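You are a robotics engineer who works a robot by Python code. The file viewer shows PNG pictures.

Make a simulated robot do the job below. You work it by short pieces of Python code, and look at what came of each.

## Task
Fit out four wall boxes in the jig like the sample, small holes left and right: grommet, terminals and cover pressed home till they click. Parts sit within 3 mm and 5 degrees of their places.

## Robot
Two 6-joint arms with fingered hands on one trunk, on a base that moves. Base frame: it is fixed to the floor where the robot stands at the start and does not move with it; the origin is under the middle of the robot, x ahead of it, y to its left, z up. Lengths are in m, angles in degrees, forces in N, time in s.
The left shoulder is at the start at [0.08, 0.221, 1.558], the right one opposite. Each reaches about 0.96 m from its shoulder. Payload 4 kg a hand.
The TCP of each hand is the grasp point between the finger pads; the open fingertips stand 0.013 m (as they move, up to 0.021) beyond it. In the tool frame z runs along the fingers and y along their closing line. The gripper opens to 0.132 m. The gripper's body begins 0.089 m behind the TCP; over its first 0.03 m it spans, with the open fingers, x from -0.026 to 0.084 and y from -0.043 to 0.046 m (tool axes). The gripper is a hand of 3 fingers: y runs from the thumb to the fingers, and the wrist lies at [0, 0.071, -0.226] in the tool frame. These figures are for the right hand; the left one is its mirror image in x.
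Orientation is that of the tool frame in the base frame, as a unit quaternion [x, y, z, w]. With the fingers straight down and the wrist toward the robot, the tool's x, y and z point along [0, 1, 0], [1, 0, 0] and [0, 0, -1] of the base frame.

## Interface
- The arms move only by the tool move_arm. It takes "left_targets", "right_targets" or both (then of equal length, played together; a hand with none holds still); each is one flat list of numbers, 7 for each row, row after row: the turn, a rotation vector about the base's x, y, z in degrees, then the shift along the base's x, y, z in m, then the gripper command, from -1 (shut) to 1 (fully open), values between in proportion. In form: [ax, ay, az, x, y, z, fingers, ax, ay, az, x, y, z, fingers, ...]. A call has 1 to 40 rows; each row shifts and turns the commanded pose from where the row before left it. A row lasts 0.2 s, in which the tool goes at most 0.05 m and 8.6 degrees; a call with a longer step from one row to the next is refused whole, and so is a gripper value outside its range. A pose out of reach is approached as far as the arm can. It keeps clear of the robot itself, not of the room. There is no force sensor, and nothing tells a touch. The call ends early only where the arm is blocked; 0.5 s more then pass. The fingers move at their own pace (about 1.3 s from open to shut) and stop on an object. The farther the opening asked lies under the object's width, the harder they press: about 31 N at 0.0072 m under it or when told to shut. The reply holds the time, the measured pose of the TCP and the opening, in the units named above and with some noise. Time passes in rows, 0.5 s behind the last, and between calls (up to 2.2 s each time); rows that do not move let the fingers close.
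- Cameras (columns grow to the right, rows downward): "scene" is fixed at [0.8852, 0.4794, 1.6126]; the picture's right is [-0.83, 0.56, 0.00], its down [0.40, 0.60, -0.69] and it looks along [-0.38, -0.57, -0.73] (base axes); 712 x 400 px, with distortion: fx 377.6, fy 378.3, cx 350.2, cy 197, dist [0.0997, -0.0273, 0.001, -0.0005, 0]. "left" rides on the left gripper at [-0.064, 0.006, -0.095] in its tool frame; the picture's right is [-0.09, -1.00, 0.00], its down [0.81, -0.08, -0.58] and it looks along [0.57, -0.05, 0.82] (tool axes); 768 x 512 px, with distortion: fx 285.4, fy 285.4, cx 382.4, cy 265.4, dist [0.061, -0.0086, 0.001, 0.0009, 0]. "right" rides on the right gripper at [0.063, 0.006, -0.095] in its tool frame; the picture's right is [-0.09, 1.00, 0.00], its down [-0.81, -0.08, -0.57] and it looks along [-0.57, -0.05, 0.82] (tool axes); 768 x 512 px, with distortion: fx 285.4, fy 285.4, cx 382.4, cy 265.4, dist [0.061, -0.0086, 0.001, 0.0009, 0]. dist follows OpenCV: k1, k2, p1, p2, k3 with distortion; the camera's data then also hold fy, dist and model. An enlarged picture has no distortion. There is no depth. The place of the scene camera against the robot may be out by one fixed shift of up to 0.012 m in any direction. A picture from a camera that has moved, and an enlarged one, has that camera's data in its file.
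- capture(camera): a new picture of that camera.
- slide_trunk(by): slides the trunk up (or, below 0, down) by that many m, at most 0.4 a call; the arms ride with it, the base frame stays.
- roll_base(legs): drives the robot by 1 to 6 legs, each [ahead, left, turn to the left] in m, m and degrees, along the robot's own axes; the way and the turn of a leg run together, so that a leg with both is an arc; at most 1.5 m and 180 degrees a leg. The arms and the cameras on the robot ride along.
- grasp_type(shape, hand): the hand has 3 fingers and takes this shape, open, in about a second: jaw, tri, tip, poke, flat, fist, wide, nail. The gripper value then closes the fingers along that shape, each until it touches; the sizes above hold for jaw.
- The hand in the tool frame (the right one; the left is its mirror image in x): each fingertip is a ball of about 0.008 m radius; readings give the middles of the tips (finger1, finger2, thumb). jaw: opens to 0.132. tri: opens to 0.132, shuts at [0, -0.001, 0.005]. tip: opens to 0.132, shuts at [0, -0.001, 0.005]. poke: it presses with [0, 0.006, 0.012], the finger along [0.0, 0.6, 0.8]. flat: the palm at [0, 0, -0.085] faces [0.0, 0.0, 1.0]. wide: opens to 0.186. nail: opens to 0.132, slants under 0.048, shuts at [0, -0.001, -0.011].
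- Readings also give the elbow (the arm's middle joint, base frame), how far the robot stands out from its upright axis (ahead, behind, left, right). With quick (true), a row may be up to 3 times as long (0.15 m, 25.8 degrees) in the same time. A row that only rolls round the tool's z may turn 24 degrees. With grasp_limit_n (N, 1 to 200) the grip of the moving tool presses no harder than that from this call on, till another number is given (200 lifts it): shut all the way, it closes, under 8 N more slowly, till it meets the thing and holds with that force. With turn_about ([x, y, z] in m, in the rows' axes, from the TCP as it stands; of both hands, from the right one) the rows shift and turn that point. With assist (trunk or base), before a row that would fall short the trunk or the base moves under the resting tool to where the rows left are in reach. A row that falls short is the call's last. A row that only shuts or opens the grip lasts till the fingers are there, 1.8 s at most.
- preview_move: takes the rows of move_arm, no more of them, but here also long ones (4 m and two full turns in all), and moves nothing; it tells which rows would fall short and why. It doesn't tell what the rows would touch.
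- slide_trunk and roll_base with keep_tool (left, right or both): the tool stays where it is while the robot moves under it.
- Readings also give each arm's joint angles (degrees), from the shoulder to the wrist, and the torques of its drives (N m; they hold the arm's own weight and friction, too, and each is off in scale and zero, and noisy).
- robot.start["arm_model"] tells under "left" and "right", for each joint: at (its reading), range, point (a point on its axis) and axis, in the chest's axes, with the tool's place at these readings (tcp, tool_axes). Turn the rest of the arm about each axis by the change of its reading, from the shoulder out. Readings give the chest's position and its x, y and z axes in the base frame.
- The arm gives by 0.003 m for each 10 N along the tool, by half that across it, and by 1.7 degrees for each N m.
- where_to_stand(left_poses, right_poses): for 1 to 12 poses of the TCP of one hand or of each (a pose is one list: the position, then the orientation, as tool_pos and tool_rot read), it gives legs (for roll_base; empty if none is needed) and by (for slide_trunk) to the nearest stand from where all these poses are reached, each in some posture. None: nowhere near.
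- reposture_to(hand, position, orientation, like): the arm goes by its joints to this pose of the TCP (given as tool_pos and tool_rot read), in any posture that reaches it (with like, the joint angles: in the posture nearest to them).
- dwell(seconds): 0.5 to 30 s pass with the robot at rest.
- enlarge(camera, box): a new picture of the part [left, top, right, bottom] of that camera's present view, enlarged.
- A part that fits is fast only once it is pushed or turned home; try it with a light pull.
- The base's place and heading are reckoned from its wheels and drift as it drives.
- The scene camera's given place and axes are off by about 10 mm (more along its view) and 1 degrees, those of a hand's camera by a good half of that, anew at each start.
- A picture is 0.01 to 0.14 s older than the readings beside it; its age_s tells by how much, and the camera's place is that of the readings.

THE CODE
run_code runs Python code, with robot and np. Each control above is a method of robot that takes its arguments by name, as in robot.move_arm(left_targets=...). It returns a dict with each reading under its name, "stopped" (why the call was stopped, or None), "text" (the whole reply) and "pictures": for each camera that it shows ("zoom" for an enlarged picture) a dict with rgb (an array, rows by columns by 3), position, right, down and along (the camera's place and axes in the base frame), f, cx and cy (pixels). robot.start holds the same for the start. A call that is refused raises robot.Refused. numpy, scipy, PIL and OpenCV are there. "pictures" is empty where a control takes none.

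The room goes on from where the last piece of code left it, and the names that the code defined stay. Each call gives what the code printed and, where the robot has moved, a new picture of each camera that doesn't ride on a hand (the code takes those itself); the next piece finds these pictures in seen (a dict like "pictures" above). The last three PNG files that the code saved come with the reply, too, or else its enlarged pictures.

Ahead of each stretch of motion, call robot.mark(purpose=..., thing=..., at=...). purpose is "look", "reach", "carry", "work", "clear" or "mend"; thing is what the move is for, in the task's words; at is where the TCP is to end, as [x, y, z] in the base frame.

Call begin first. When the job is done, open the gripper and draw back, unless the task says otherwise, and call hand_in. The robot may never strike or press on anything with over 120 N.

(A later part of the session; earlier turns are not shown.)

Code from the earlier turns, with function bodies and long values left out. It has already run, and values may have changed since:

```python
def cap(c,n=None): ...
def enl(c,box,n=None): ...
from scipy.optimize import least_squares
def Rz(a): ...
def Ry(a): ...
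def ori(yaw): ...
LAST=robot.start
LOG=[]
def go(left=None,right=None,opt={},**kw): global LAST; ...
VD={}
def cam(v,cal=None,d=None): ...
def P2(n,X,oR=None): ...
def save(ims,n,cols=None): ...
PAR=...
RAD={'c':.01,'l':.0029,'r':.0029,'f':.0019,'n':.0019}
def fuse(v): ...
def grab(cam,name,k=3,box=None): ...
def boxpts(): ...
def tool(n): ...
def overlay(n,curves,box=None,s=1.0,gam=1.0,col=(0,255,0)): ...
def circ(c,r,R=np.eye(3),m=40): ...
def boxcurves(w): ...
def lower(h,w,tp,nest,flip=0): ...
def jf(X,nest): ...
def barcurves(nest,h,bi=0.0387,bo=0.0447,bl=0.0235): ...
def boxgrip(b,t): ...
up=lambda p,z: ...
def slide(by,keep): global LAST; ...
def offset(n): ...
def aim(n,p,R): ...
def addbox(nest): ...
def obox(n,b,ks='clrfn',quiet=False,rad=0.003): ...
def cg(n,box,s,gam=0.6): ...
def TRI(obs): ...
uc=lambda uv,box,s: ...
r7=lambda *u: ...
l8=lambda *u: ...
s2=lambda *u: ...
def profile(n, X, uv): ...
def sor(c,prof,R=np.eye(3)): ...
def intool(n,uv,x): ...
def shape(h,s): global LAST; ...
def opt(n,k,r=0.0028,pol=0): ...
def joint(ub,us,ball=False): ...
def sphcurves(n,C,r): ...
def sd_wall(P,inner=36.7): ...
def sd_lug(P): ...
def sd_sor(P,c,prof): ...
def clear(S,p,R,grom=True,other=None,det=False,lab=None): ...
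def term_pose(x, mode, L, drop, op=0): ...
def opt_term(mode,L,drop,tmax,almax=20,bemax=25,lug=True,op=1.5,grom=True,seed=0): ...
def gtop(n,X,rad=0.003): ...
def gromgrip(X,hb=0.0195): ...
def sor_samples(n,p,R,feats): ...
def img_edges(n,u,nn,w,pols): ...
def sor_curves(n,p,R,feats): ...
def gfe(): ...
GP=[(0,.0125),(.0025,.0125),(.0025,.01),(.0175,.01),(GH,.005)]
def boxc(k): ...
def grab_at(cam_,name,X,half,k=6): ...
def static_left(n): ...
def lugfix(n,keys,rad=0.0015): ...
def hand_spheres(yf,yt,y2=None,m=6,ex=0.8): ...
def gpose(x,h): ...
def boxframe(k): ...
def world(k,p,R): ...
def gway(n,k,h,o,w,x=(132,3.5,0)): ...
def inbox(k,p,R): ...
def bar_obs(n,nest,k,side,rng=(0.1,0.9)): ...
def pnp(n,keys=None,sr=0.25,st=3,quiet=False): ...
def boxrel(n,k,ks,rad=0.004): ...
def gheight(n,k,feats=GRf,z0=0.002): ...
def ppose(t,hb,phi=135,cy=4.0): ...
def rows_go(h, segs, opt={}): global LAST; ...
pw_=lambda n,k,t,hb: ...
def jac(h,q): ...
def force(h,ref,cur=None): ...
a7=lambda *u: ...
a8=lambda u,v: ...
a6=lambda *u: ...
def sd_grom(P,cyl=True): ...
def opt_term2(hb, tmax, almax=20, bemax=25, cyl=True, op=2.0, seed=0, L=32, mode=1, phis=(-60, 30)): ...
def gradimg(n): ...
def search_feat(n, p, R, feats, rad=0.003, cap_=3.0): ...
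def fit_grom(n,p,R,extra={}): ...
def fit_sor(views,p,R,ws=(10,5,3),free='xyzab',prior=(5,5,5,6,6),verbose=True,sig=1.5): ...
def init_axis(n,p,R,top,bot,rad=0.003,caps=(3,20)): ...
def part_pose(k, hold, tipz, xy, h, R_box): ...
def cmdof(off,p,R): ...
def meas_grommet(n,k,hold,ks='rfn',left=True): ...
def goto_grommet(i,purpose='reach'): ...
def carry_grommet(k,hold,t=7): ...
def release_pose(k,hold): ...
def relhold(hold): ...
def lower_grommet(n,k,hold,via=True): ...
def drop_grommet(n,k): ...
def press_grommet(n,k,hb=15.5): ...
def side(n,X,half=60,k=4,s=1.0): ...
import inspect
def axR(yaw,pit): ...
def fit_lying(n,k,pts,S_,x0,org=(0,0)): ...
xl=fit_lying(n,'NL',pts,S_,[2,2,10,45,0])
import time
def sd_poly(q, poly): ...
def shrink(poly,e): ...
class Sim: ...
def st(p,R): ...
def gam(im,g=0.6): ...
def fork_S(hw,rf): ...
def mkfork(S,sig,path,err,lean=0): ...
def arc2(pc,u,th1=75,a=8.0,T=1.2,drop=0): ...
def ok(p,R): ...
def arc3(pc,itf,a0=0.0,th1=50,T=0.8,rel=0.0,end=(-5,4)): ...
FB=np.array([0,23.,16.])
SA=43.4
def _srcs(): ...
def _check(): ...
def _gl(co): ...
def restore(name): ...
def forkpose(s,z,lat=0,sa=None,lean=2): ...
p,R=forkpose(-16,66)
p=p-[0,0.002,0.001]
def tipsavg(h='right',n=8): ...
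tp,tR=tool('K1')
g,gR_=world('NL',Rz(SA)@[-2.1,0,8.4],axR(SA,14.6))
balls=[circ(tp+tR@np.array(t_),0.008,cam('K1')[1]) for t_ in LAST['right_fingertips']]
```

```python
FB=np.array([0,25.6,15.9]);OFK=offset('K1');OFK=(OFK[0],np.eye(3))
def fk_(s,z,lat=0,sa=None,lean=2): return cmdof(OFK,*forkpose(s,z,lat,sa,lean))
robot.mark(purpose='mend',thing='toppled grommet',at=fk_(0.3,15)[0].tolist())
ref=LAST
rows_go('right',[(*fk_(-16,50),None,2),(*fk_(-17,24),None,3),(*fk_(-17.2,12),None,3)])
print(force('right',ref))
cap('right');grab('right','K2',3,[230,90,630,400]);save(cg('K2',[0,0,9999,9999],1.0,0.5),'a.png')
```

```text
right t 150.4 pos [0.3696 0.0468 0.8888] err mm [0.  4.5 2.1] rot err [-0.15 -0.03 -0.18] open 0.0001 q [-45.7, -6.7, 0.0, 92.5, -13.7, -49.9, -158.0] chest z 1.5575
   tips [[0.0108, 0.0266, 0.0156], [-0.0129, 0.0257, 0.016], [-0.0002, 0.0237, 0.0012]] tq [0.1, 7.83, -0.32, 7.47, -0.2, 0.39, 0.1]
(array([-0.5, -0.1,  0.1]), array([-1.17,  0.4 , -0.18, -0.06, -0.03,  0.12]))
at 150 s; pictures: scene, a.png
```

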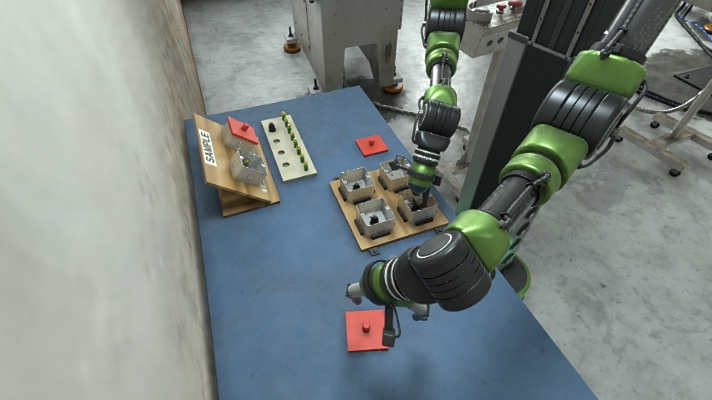

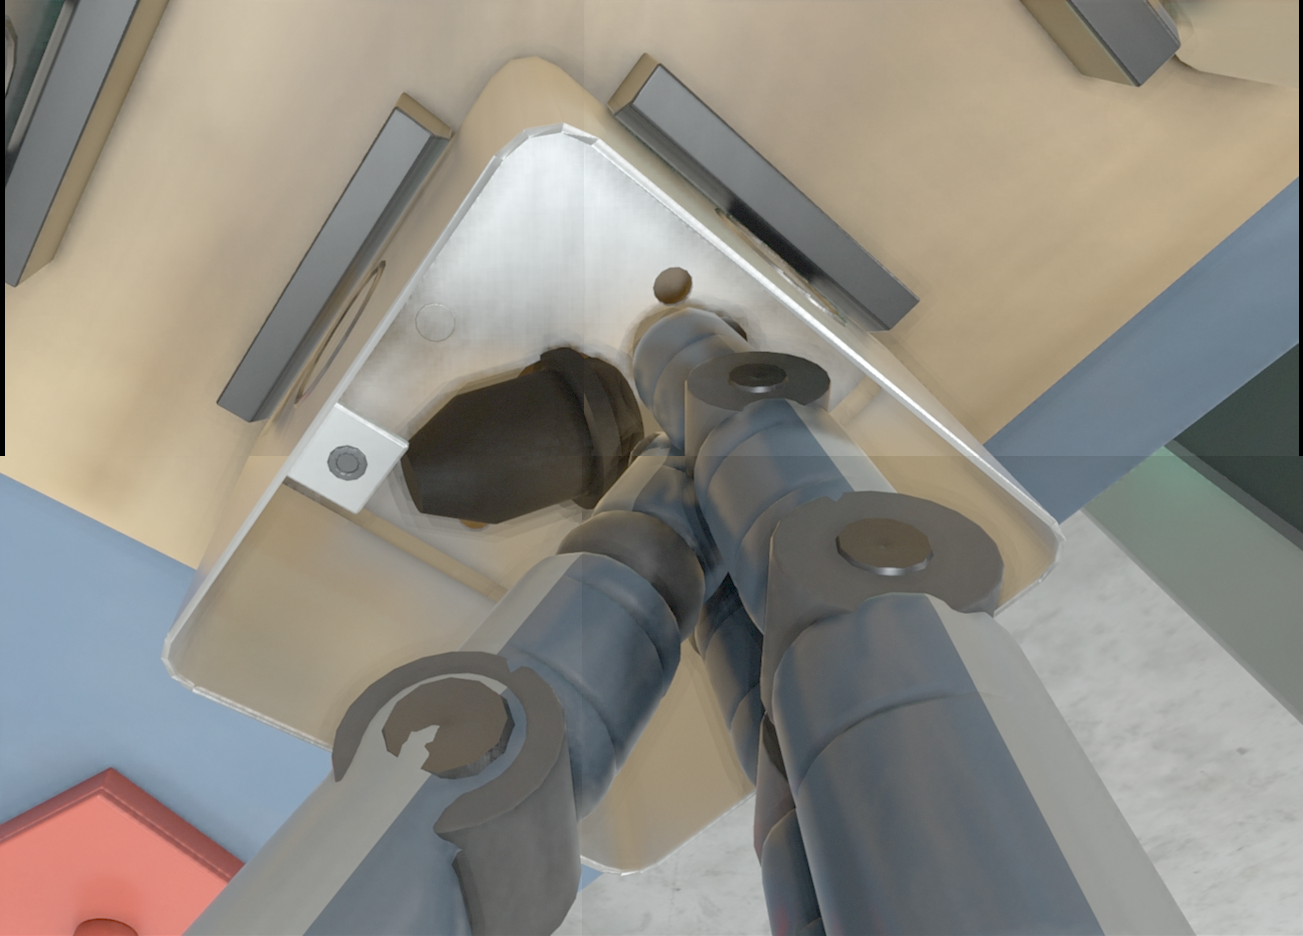

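```python
def forkat(n):
    tp,tR=tool(n);p_,R_=inbox('NL',tp,tR);return (Rz(-SA)@(p_+R_@FB)).round(1)
boxrel('K2','NL','rf');print(forkat('K2'))
o2=offset('K2')[0];OFK=(0.5*(OFK[0]+o2),np.eye(3));ref=LAST
rows_go('right',[(*fk_(-14.5,12),None,1),(*fk_(-0.7,15),None,6)])
print(force('right',ref))
cap('right');grab('right','K3',3,[230,90,630,400]);boxrel('K3','NL','rf');print(forkat('K3'))
g,gR_=world('NL',Rz(SA)@[12.5,0,13.9],axR(SA,-9.3))
GPS=GP+[(-0.0065,.0078),(-0.004,.0097)]
save(overlay('K3',sor(g,GPS,gR_)+boxcurves(boxframe('NL')),s=1.3,gam=.45),'a.png')
```

```text
K2 pose corr (base) mm [-0.4  0.2  0.1] deg [ 0.04  0.09 -0.06] cost 0.2
offset [-0.1  3.9  1.6]
[-17.2   1.1  12.3]
right t 152.4 pos [0.3816 0.0523 0.8925] err mm [-2.6  2.4  2.9] rot err [-0.58  0.36 -0.18] open 0.0001 q [-44.7, -4.5, 0.0, 90.9, -12.5, -50.8, -159.5] chest z 1.5566
   tips [[0.012, 0.029, 0.017], [-0.012, 0.0278, 0.0171], [0.0002, 0.0247, 0.0002]] tq [2.06, 10.86, 0.26, 7.81, -0.97, 1.8, -0.22]
(array([-8.3, -2.4,  4.7]), array([ 0.45, -0.08,  0.04,  0.07,  0.02, -0.15]))
K3 pose corr (base) mm [-1.8 -1.2  0.8] deg [ 0.03  0.19 -0.08] cost 1.3
offset [-4.   0.3  2.9]
[-6.  -0.6 16.8]
at 153 s; pictures: scene, a.png
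```

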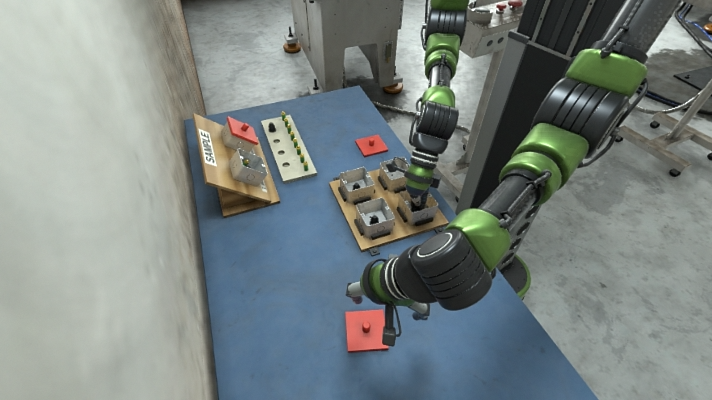

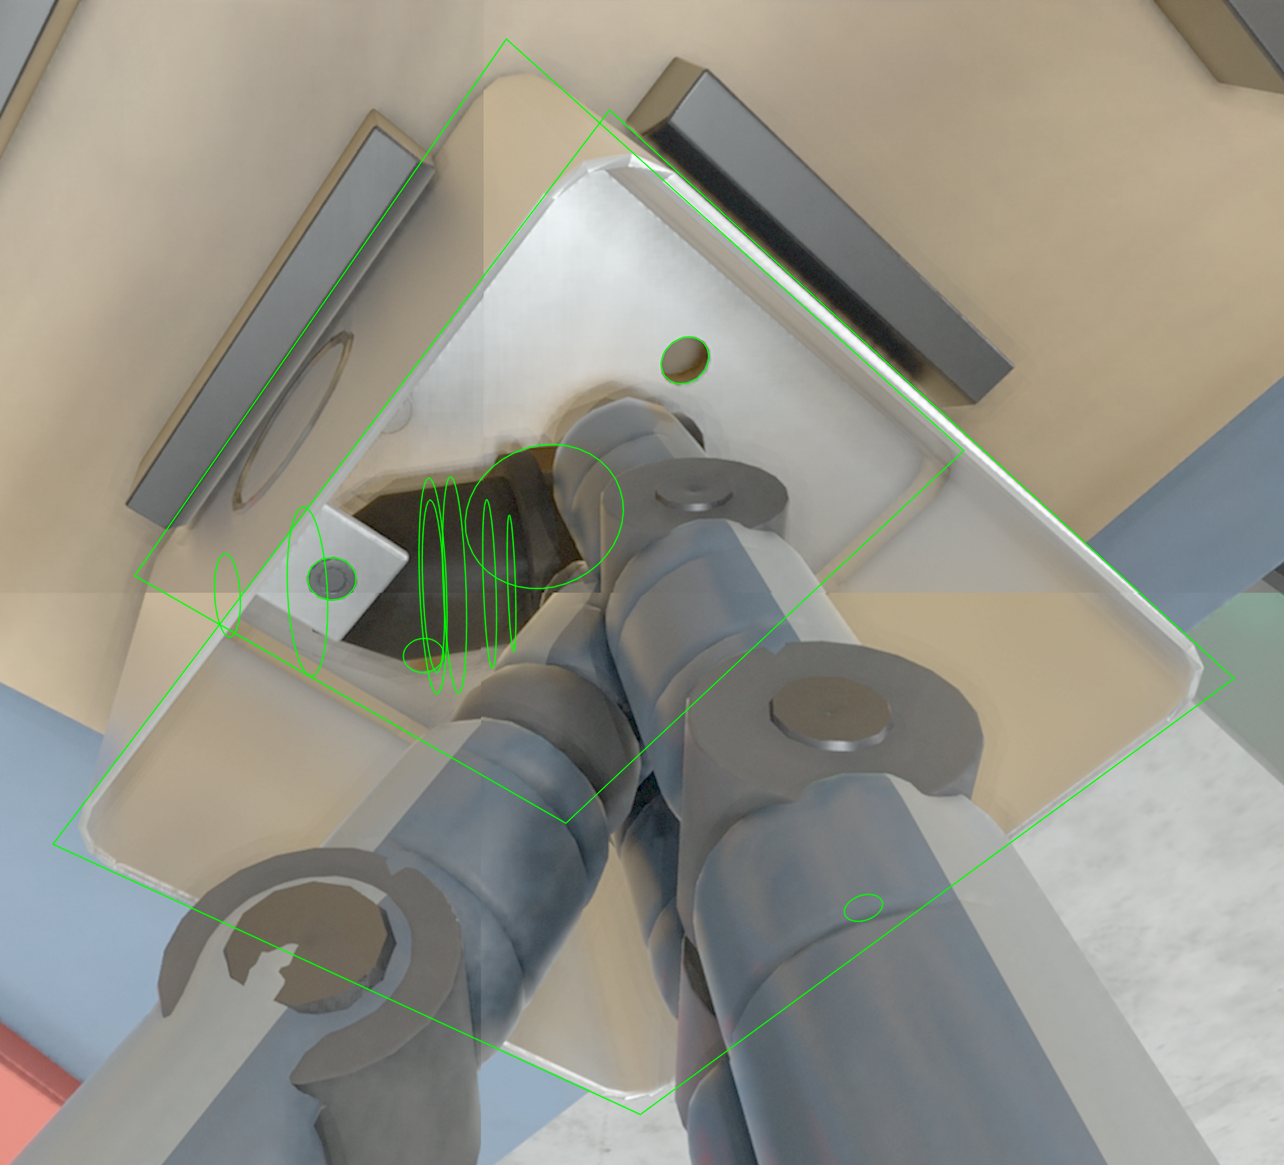

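```python
grab('right','K3z',6,[290,190,420,290]);VD['K3z']=VD['K3']
ims=[cg('K3z',[0,0,9999,9999],1.1,0.4)]
g,gR_=world('NL',Rz(SA)@[3.0,0,10.2],axR(SA,4))
ims.append(overlay('K3z',sor(g,GPS,gR_)+boxcurves(boxframe('NL')),box=np.array([0,0,9999,9999]),s=1.1,gam=.4));save(ims,'a.png')
z=enl('scene',[385,180,455,235]);save(gam(z['rgb']),'b.png')
```

```text
at 153 s; pictures: b.png
```

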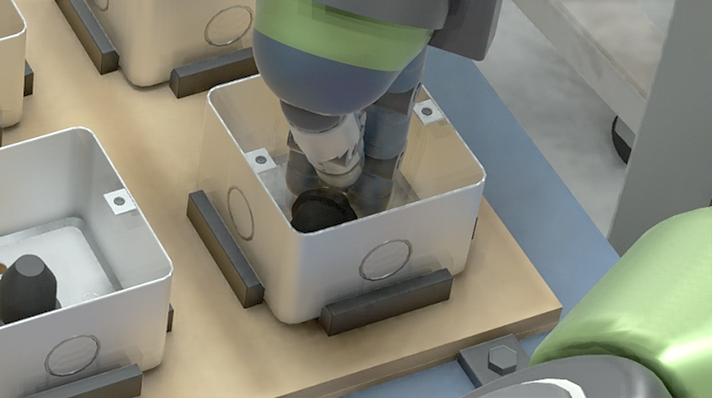

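```python
save(ims,'a.png',1);print(ims[0].shape)
```

```text
(711, 1001, 3)
at 153 s; pictures: a.png
```

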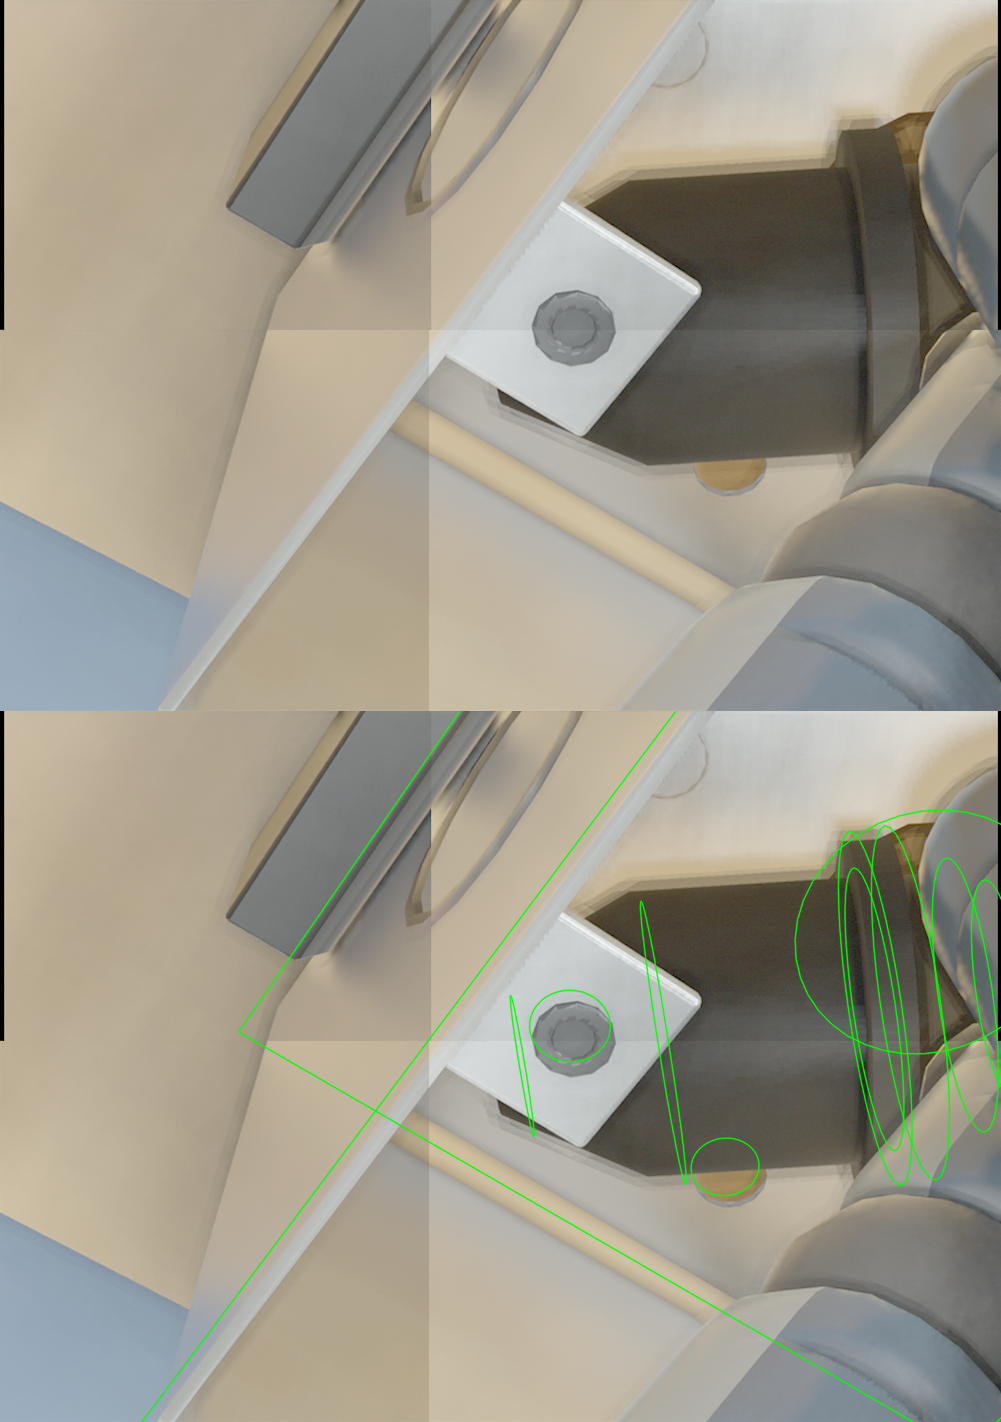

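```python
rows_go('right',[(*fk_(-9.5,15),None,3),(*fk_(-10,11.2),None,2)])
print(force('right',ref))
cap('right');grab('right','K4',3,[230,90,630,400]);boxrel('K4','NL','rf');print(forkat('K4'))
g,gR_=world('NL',Rz(SA)@[3.5,0,11],axR(SA,0))
save(overlay('K4',sor(g,GPS,gR_)+boxcurves(boxframe('NL')),s=1.3,gam=.45),'a.png')
```

```text
right t 154.7 pos [0.376  0.0481 0.8876] err mm [-0.1  2.8  1.8] rot err [ 0.03  0.27 -0.19] open 0.0001 q [-44.9, -5.7, 0.0, 91.3, -12.8, -49.4, -158.9] chest z 1.5581
   tips [[0.0118, 0.024, 0.0165], [-0.0124, 0.0224, 0.0162], [0.0002, 0.0228, 0.001]] tq [0.22, 7.08, -0.26, 7.98, -0.22, 0.47, 0.05]
(array([-0.1,  0. , -0.3]), array([ 0.07, -0.93,  0.36,  0.01,  0.05, -0.04]))
K4 pose corr (base) mm [-0.8 -0.3 -0.5] deg [ 0.01  0.03 -0.02] cost 0.1
offset [-0.1  2.   1. ]
[-10.9  -1.   10.8]
at 155 s; pictures: scene, a.png
```

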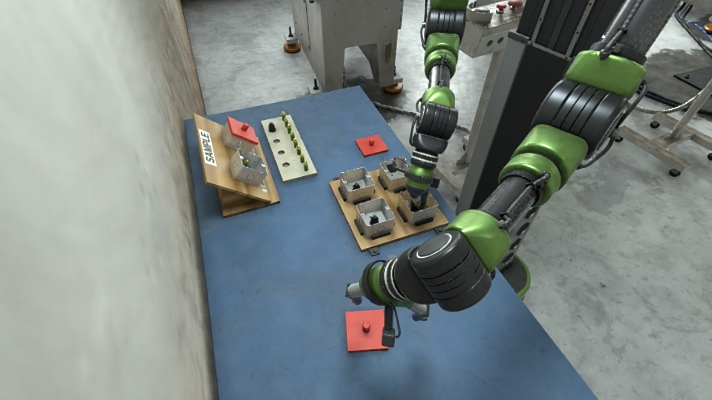

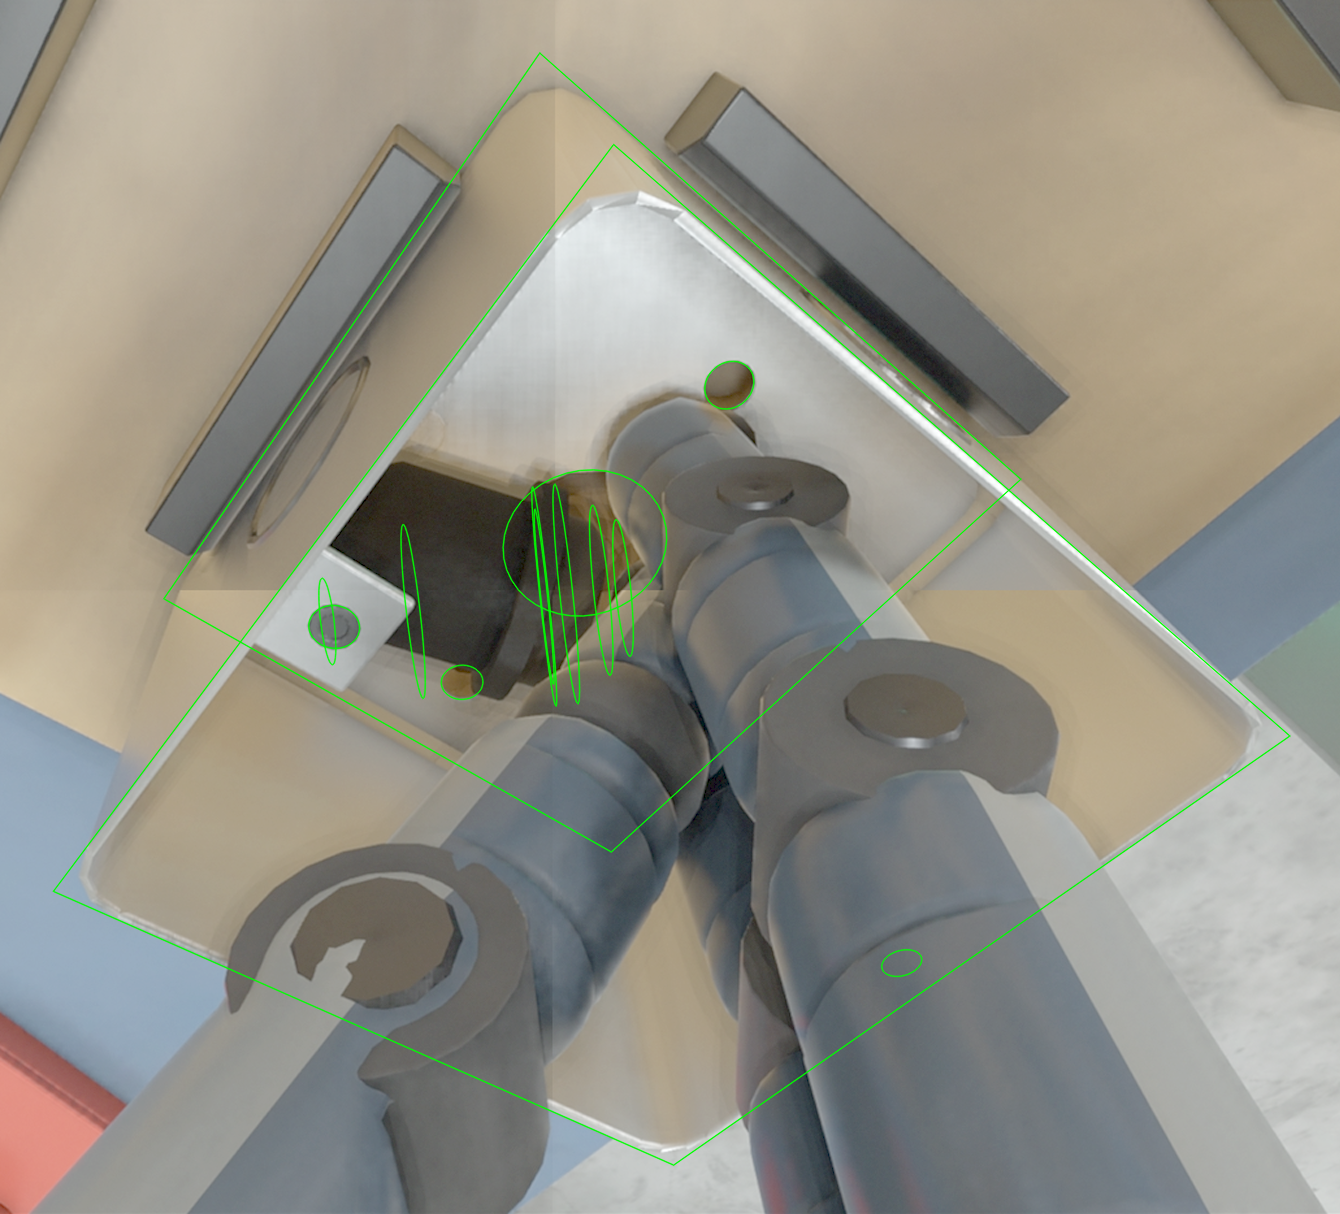

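```python
grab('right','K4z',6,[330,195,440,290]);VD['K4z']=VD['K4']
save(cg('K4z',[0,0,9999,9999],1.5,0.4),'a.png')
grab('scene','K4s',6,[395,185,445,225]);save(cg('K4s',[0,0,9999,9999],3,0.5),'b.png')
```

```text
at 155 s; pictures: a.png, b.png
```

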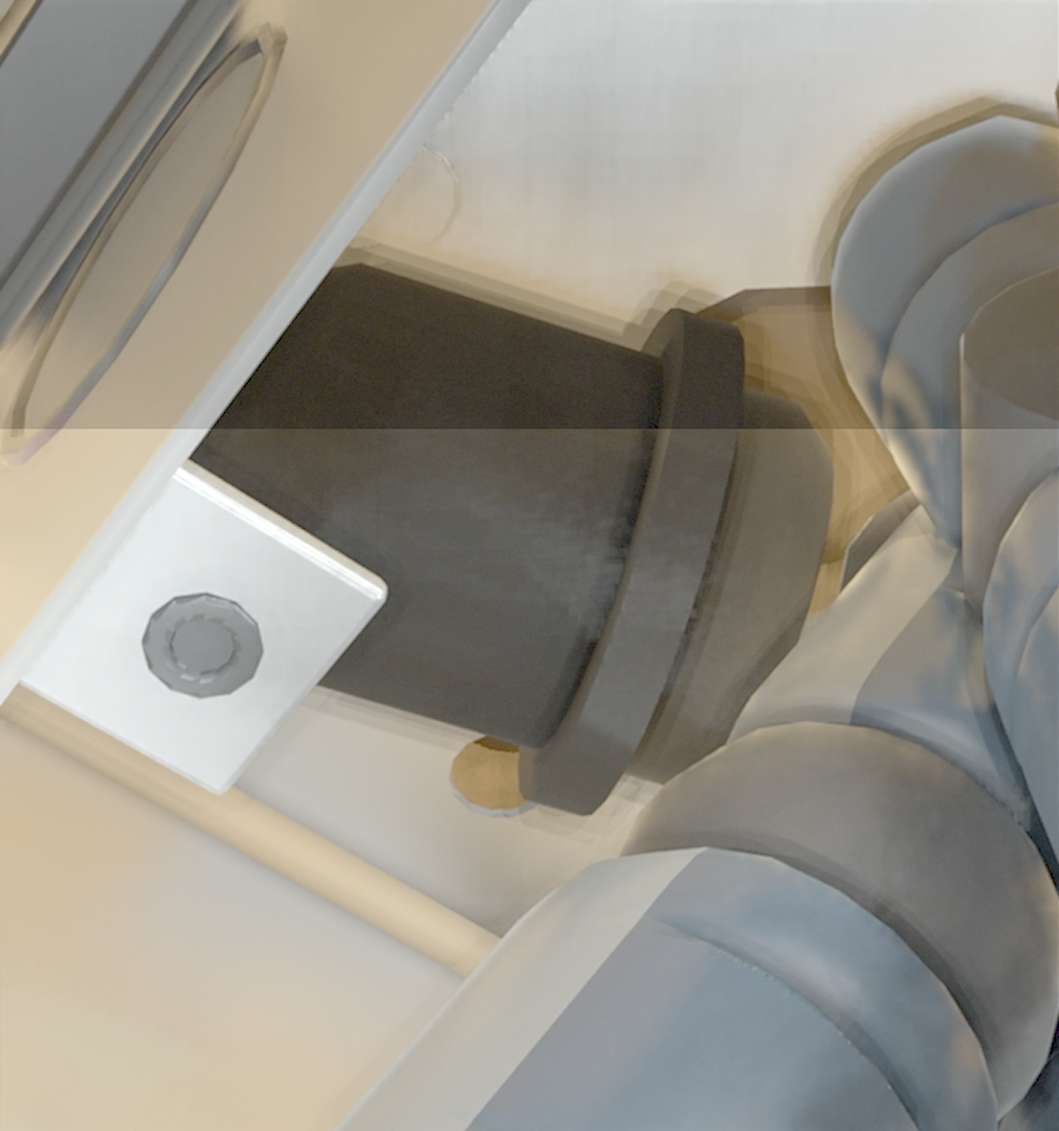

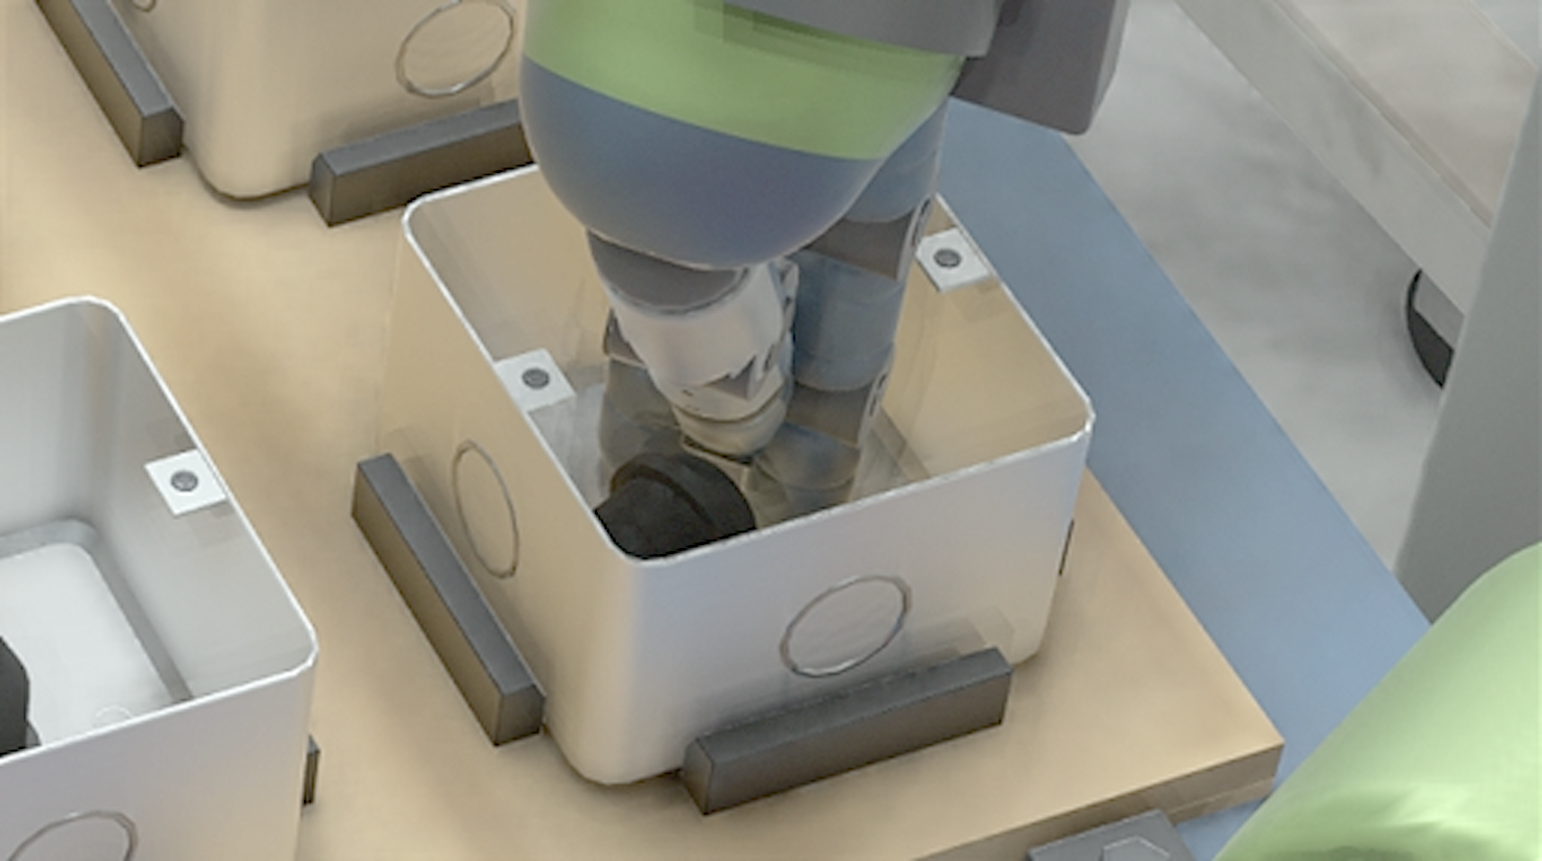

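```python
def fit_pts(views,k,x0,pri=None):
    # views: {name:(scale,{(a,r) or ('cyl',a0,a1,r):[points]})}
    an=np.linspace(0,2*np.pi,361);cs=np.c_[np.cos(an),np.sin(an),0*an]
    def res(x):
        g,R=world(k,x[:3],axR(x[3],x[4]));out=[]
        for n,(sc,F_) in views.items():
            for ft,uv in F_.items():
                uv=(np.array(uv,float)+.5)/sc-.5
                if ft[0]=='cyl':
                    ol=R.T@(cam(n)[0]-g);a0=np.arctan2(ol[1],ol[0]);da=np.arccos(ft[3]/np.hypot(*ol[:2]));d=[]
                    for sg in(1,-1):
                        u=P2(n,g+np.array([[ft[3]*np.cos(a0+sg*da),ft[3]*np.sin(a0+sg*da),z] for z in ft[1:3]])@R.T/1000);t=u[1]-u[0];t/=np.linalg.norm(t);d.append((uv-u[0])@[t[1],-t[0]])
                    d=np.array(d);out+=list(d[np.abs(d).argmin(0),np.arange(len(uv))])
                else:
                    u=P2(n,g+(cs*ft[1]+[0,0,ft[0]])@R.T/1000);A_=u[:-1];E=u[1:]-A_
                    for q_ in uv:
                        t=np.clip(((q_-A_)*E).sum(1)/(E*E).sum(1),0,1);dv=q_-A_-t[:,None]*E;i=np.hypot(*dv.T).argmin();out.append(np.hypot(*dv[i])*np.sign(E[i,0]*dv[i,1]-E[i,1]*dv[i,0]))
        if pri is not None: out+=list((x-np.array(x0))/np.array(pri))
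        return np.array(out)
    s=least_squares(res,x0,loss='soft_l1',f_scale=2);print(s.x.round(1),s.fun.round(1));return s.x
xl=fit_pts({'K4z':(1.5,{(2.5,12.4):[(680,309),(662,352),(668,430),(625,560),(600,640),(520,760),(523,797)],(0,12.4):[(737,328),(745,365),(737,430),(715,530),(680,650),(640,745),(598,808)],('cyl',2.5,17.5,9.9):[(380,270),(655,357),(325,687),(535,745)],(17.5,9.9):[(360,264)],(-6.5,7.8):[(833,470),(828,545),(800,640)]})},'NL',[6,5,12,20,-3])
g,gR_=world('NL',xl[:3],axR(*xl[3:]))
save([overlay('K4z',sor(g,GPS,gR_)+boxcurves(boxframe('NL')),box=np.array([0,0,9999,9999]),s=1.1,gam=.4),overlay('K4s',sor(g,GPS,gR_)+boxcurves(boxframe('NL')),box=np.array([110,40,380,287]),s=3,gam=.5)],'a.png')
```

```text
code133:10: RuntimeWarning: invalid value encountered in arccos
  ol=R.T@(cam(n)[0]-g);a0=np.arctan2(ol[1],ol[0]);da=np.arccos(ft[3]/np.hypot(*ol[:2]));d=[]
Traceback (most recent call last):
  File "code133", line 21, in <module>
    xl=fit_pts({'K4z':(1.5,{(2.5,12.4):[(680,309),(662,352),(668,430),(625,560),(600,640),(520,760),(523,797)],(0,12.4):[(737,328),(745,365),(737,430),(715,530),(680,650),(640,745),(598,808)],('cyl',2.5,17.5,9.9):[(380,270),(655,357),(325,687),(535,745)],(17.5,9.9):[(360,264)],(-6.5,7.8):[(833,470),(828,545),(800,640)]})},'NL',[6,5,12,20,-3])
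  File "code133", line 20, in fit_pts
    s=least_squares(res,x0,loss='soft_l1',f_scale=2);print(s.x.round(1),s.fun.round(1));return s.x
ValueError: Residuals are not finite in the initial point.
at 155 s; pictures: none, as the robot has not moved
```

```python
exec(inspect.getsource(fit_pts).replace("ol=R.T@(cam(n)[0]-g);","ol=R.T@(cam(n)[0]-g)*1000;"))
xl=fit_pts({'K4z':(1.5,{(2.5,12.4):[(680,309),(662,352),(668,430),(625,560),(600,640),(520,760),(523,797)],(0,12.4):[(737,328),(745,365),(737,430),(715,530),(680,650),(640,745),(598,808)],('cyl',2.5,17.5,9.9):[(380,270),(655,357),(325,687),(535,745)],(17.5,9.9):[(360,264)],(-6.5,7.8):[(833,470),(828,545),(800,640)]})},'NL',[6,5,12,20,-3])
g,gR_=world('NL',xl[:3],axR(*xl[3:]))
save([overlay('K4z',sor(g,GPS,gR_)+boxcurves(boxframe('NL')),box=np.array([0,0,9999,9999]),s=1.1,gam=.4),overlay('K4s',sor(g,GPS,gR_)+boxcurves(boxframe('NL')),box=np.array([110,40,380,287]),s=3,gam=.5)],'a.png')
```

```text
[ 6.8  4.2 13.  19.  -4.8] [  0.1  -9.1  -5.8 -11.2  -9.9   1.    0.2   0.7   2.3   2.3   3.1   5.1   4.6   1.8   1.5   0.3  -0.6  -3.8   2.3  -1.   -1.2  -2.4]
at 155 s; pictures: a.png
```

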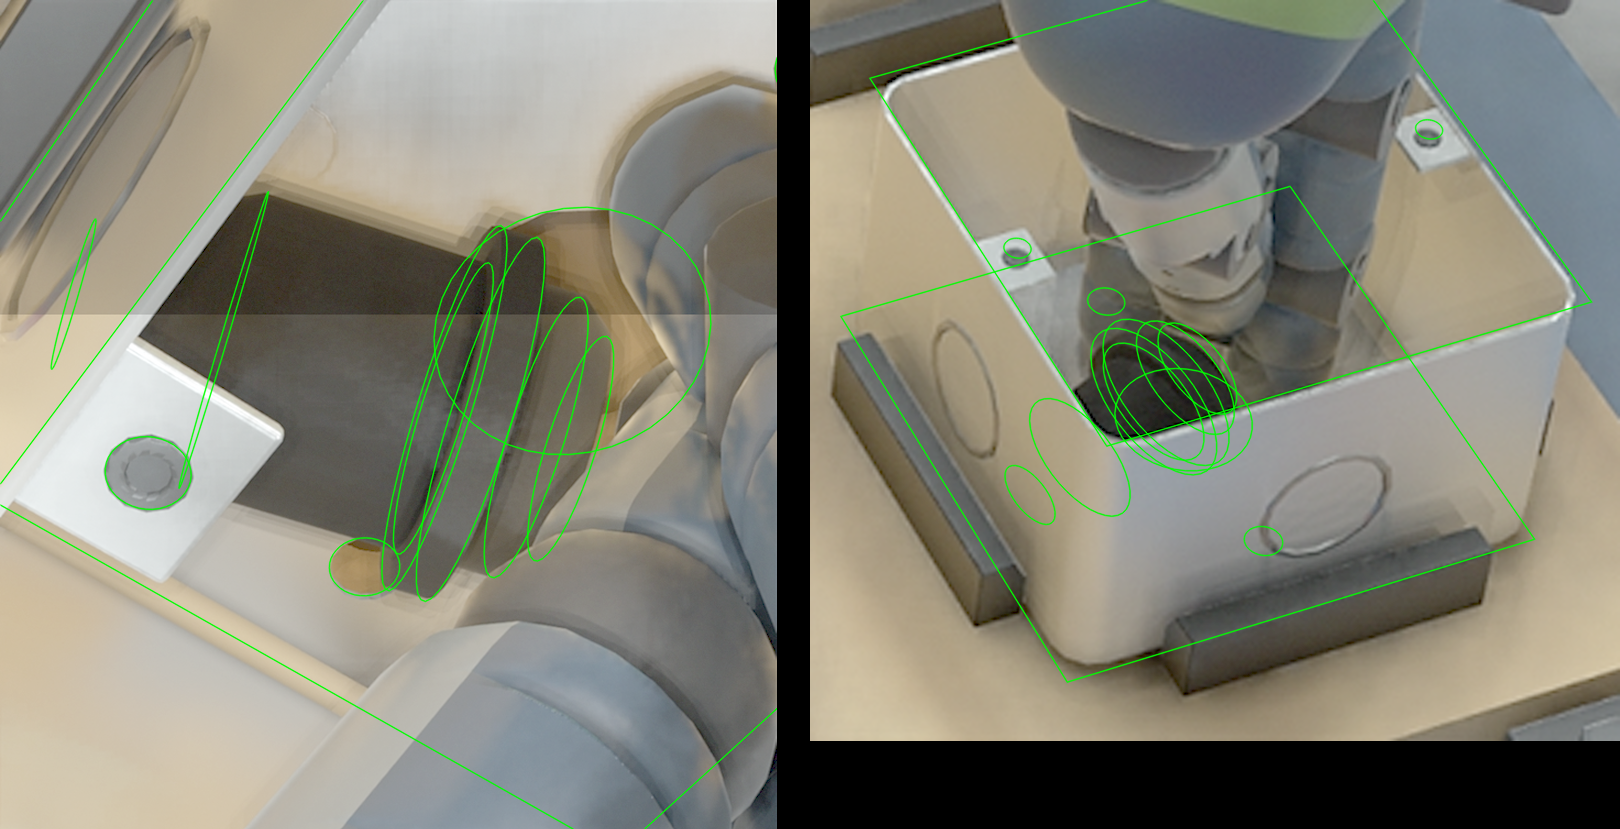

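```python
GPIECES=[[(0,-6.5),(7.8,-6.5),(9.6,-4),(9.6,1),(0,1)],[(0,0),(12.5,0),(12.5,3),(0,3)],[(0,1),(10,1),(10,18),(5,27.6),(0,27.6)]]
GS=Sim(GPIECES,10.0,wall=([(-np.sqrt(.5),np.sqrt(.5),0),(-np.sqrt(.5),-np.sqrt(.5),0)],35.5))
mu=np.repeat([.3,.5,.7,.9,1.1,1.4],3);B=len(mu);muf=np.maximum(mu,np.tile([.8,1.1,1.5],6));FS=fork_S(np.full(B,5.5),np.full(B,8.));err=np.tile([0,.4,0],(B,1))
P0=np.tile([-2.1,0,8.5],(B,1));R0=np.tile(axR(0,14.6),(B,1,1));t0=time.time()
p1,R1=GS.run(P0,R0,mu,muf,mkfork(FS,-1,[(0,-17.2,12.3),(.1,-14.5,12.3),(.9,-5,14.6),(1,-5,14.6)],err,2),T=1.0,it=60,kk=2,K=8);print(np.c_[mu,muf,st(p1,R1),GS.fm.round(0)],time.time()-t0)
```

```text
[[ 0.3  0.8  4.1  0.  11.2 -0.2  1.9 49. ]
 [ 0.3  1.1  4.1  0.  11.2 -0.2  1.9 49. ]
 [ 0.3  1.5  4.1  0.  11.2 -0.2  1.9 48. ]
 [ 0.5  0.8  3.8 -0.4 11.2 -0.2  1.2 54. ]
 [ 0.5  1.1  3.7 -0.4 11.2 -0.3  1.6 56. ]
 [ 0.5  1.5  3.7 -0.4 11.2 -0.2  1.4 55. ]
 [ 0.7  0.8  4.1  0.1 11.2 -0.2  2.9 49. ]
 [ 0.7  1.1  4.   0.2 11.2 -0.2  2.8 50. ]
 [ 0.7  1.5  4.1  0.1 11.2 -0.2  2.9 49. ]
 [ 0.9  0.9  4.1  0.2 11.3 -0.6 -0.1 51. ]
 [ 0.9  1.1  4.1  0.2 11.3 -0.6 -0.1 51. ]
 [ 0.9  1.5  4.1  0.3 11.3 -0.6 -0.  51. ]
 [ 1.1  1.1  3.9 -0.3 11.2 -0.1 -2.2 55. ]
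 [ 1.1  1.1  3.9 -0.3 11.2 -0.1 -2.2 55. ]
 [ 1.1  1.5  3.9 -0.3 11.2 -0.1 -2.1 54. ]
 [ 1.4  1.4  3.5 -0.2 11.4 -0.9 -3.  65. ]
 [ 1.4  1.4  3.5 -0.2 11.4 -0.9 -3.  65. ]
 [ 1.4  1.5  3.5 -0.2 11.5 -1.  -3.  65. ]] 8.727999687194824
at 155 s; pictures: none, as the robot has not moved
```

```python
grab('right','K4n',6,[425,175,480,225]);VD['K4n']=VD['K4'];tp,tR=tool('K4n');T_=lambda x:tp+tR@np.array(x)/1000
bc=np.array([12,23.2,16.2]);cur=[circ(T_(bc),0.008,cam('K4n')[1])]
for hw_ in(4,5.5): cur.append([T_(bc+[hw_,10,-1.5]),T_(bc+[hw_,6,9]),T_(bc+[-hw_,6,9])])
save([cg('K4n',[0,0,9999,9999],2,0.6),overlay('K4n',cur,box=np.array([0,0,9999,9999]),s=2,gam=.6)],'a.png')
z=enl('left',[470,230,550,285]);z2=enl('left',[215,185,295,240]);save([gam(z['rgb']),gam(z2['rgb'])],'b.png')
```

```text
at 155 s; pictures: b.png
```

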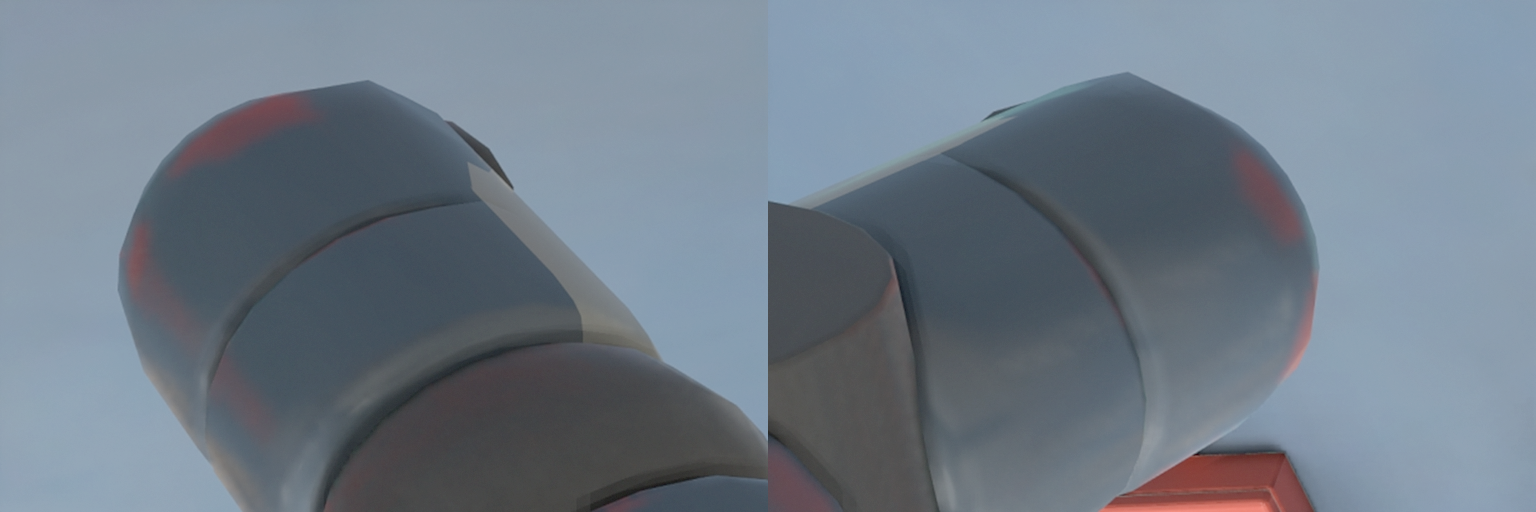

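```python
save([cg('K4n',[0,0,9999,9999],1.6,0.6),overlay('K4n',cur,box=np.array([0,0,9999,9999]),s=1.6,gam=.6)],'a.png')
grab('left','K1L2',6,[355,385,400,415]) if False else None
save(cg('K1L',[0,0,9999,9999],2.2,0.6)[::-1,::-1].copy(),'b.png')
```

```text
at 155 s; pictures: a.png, b.png
```

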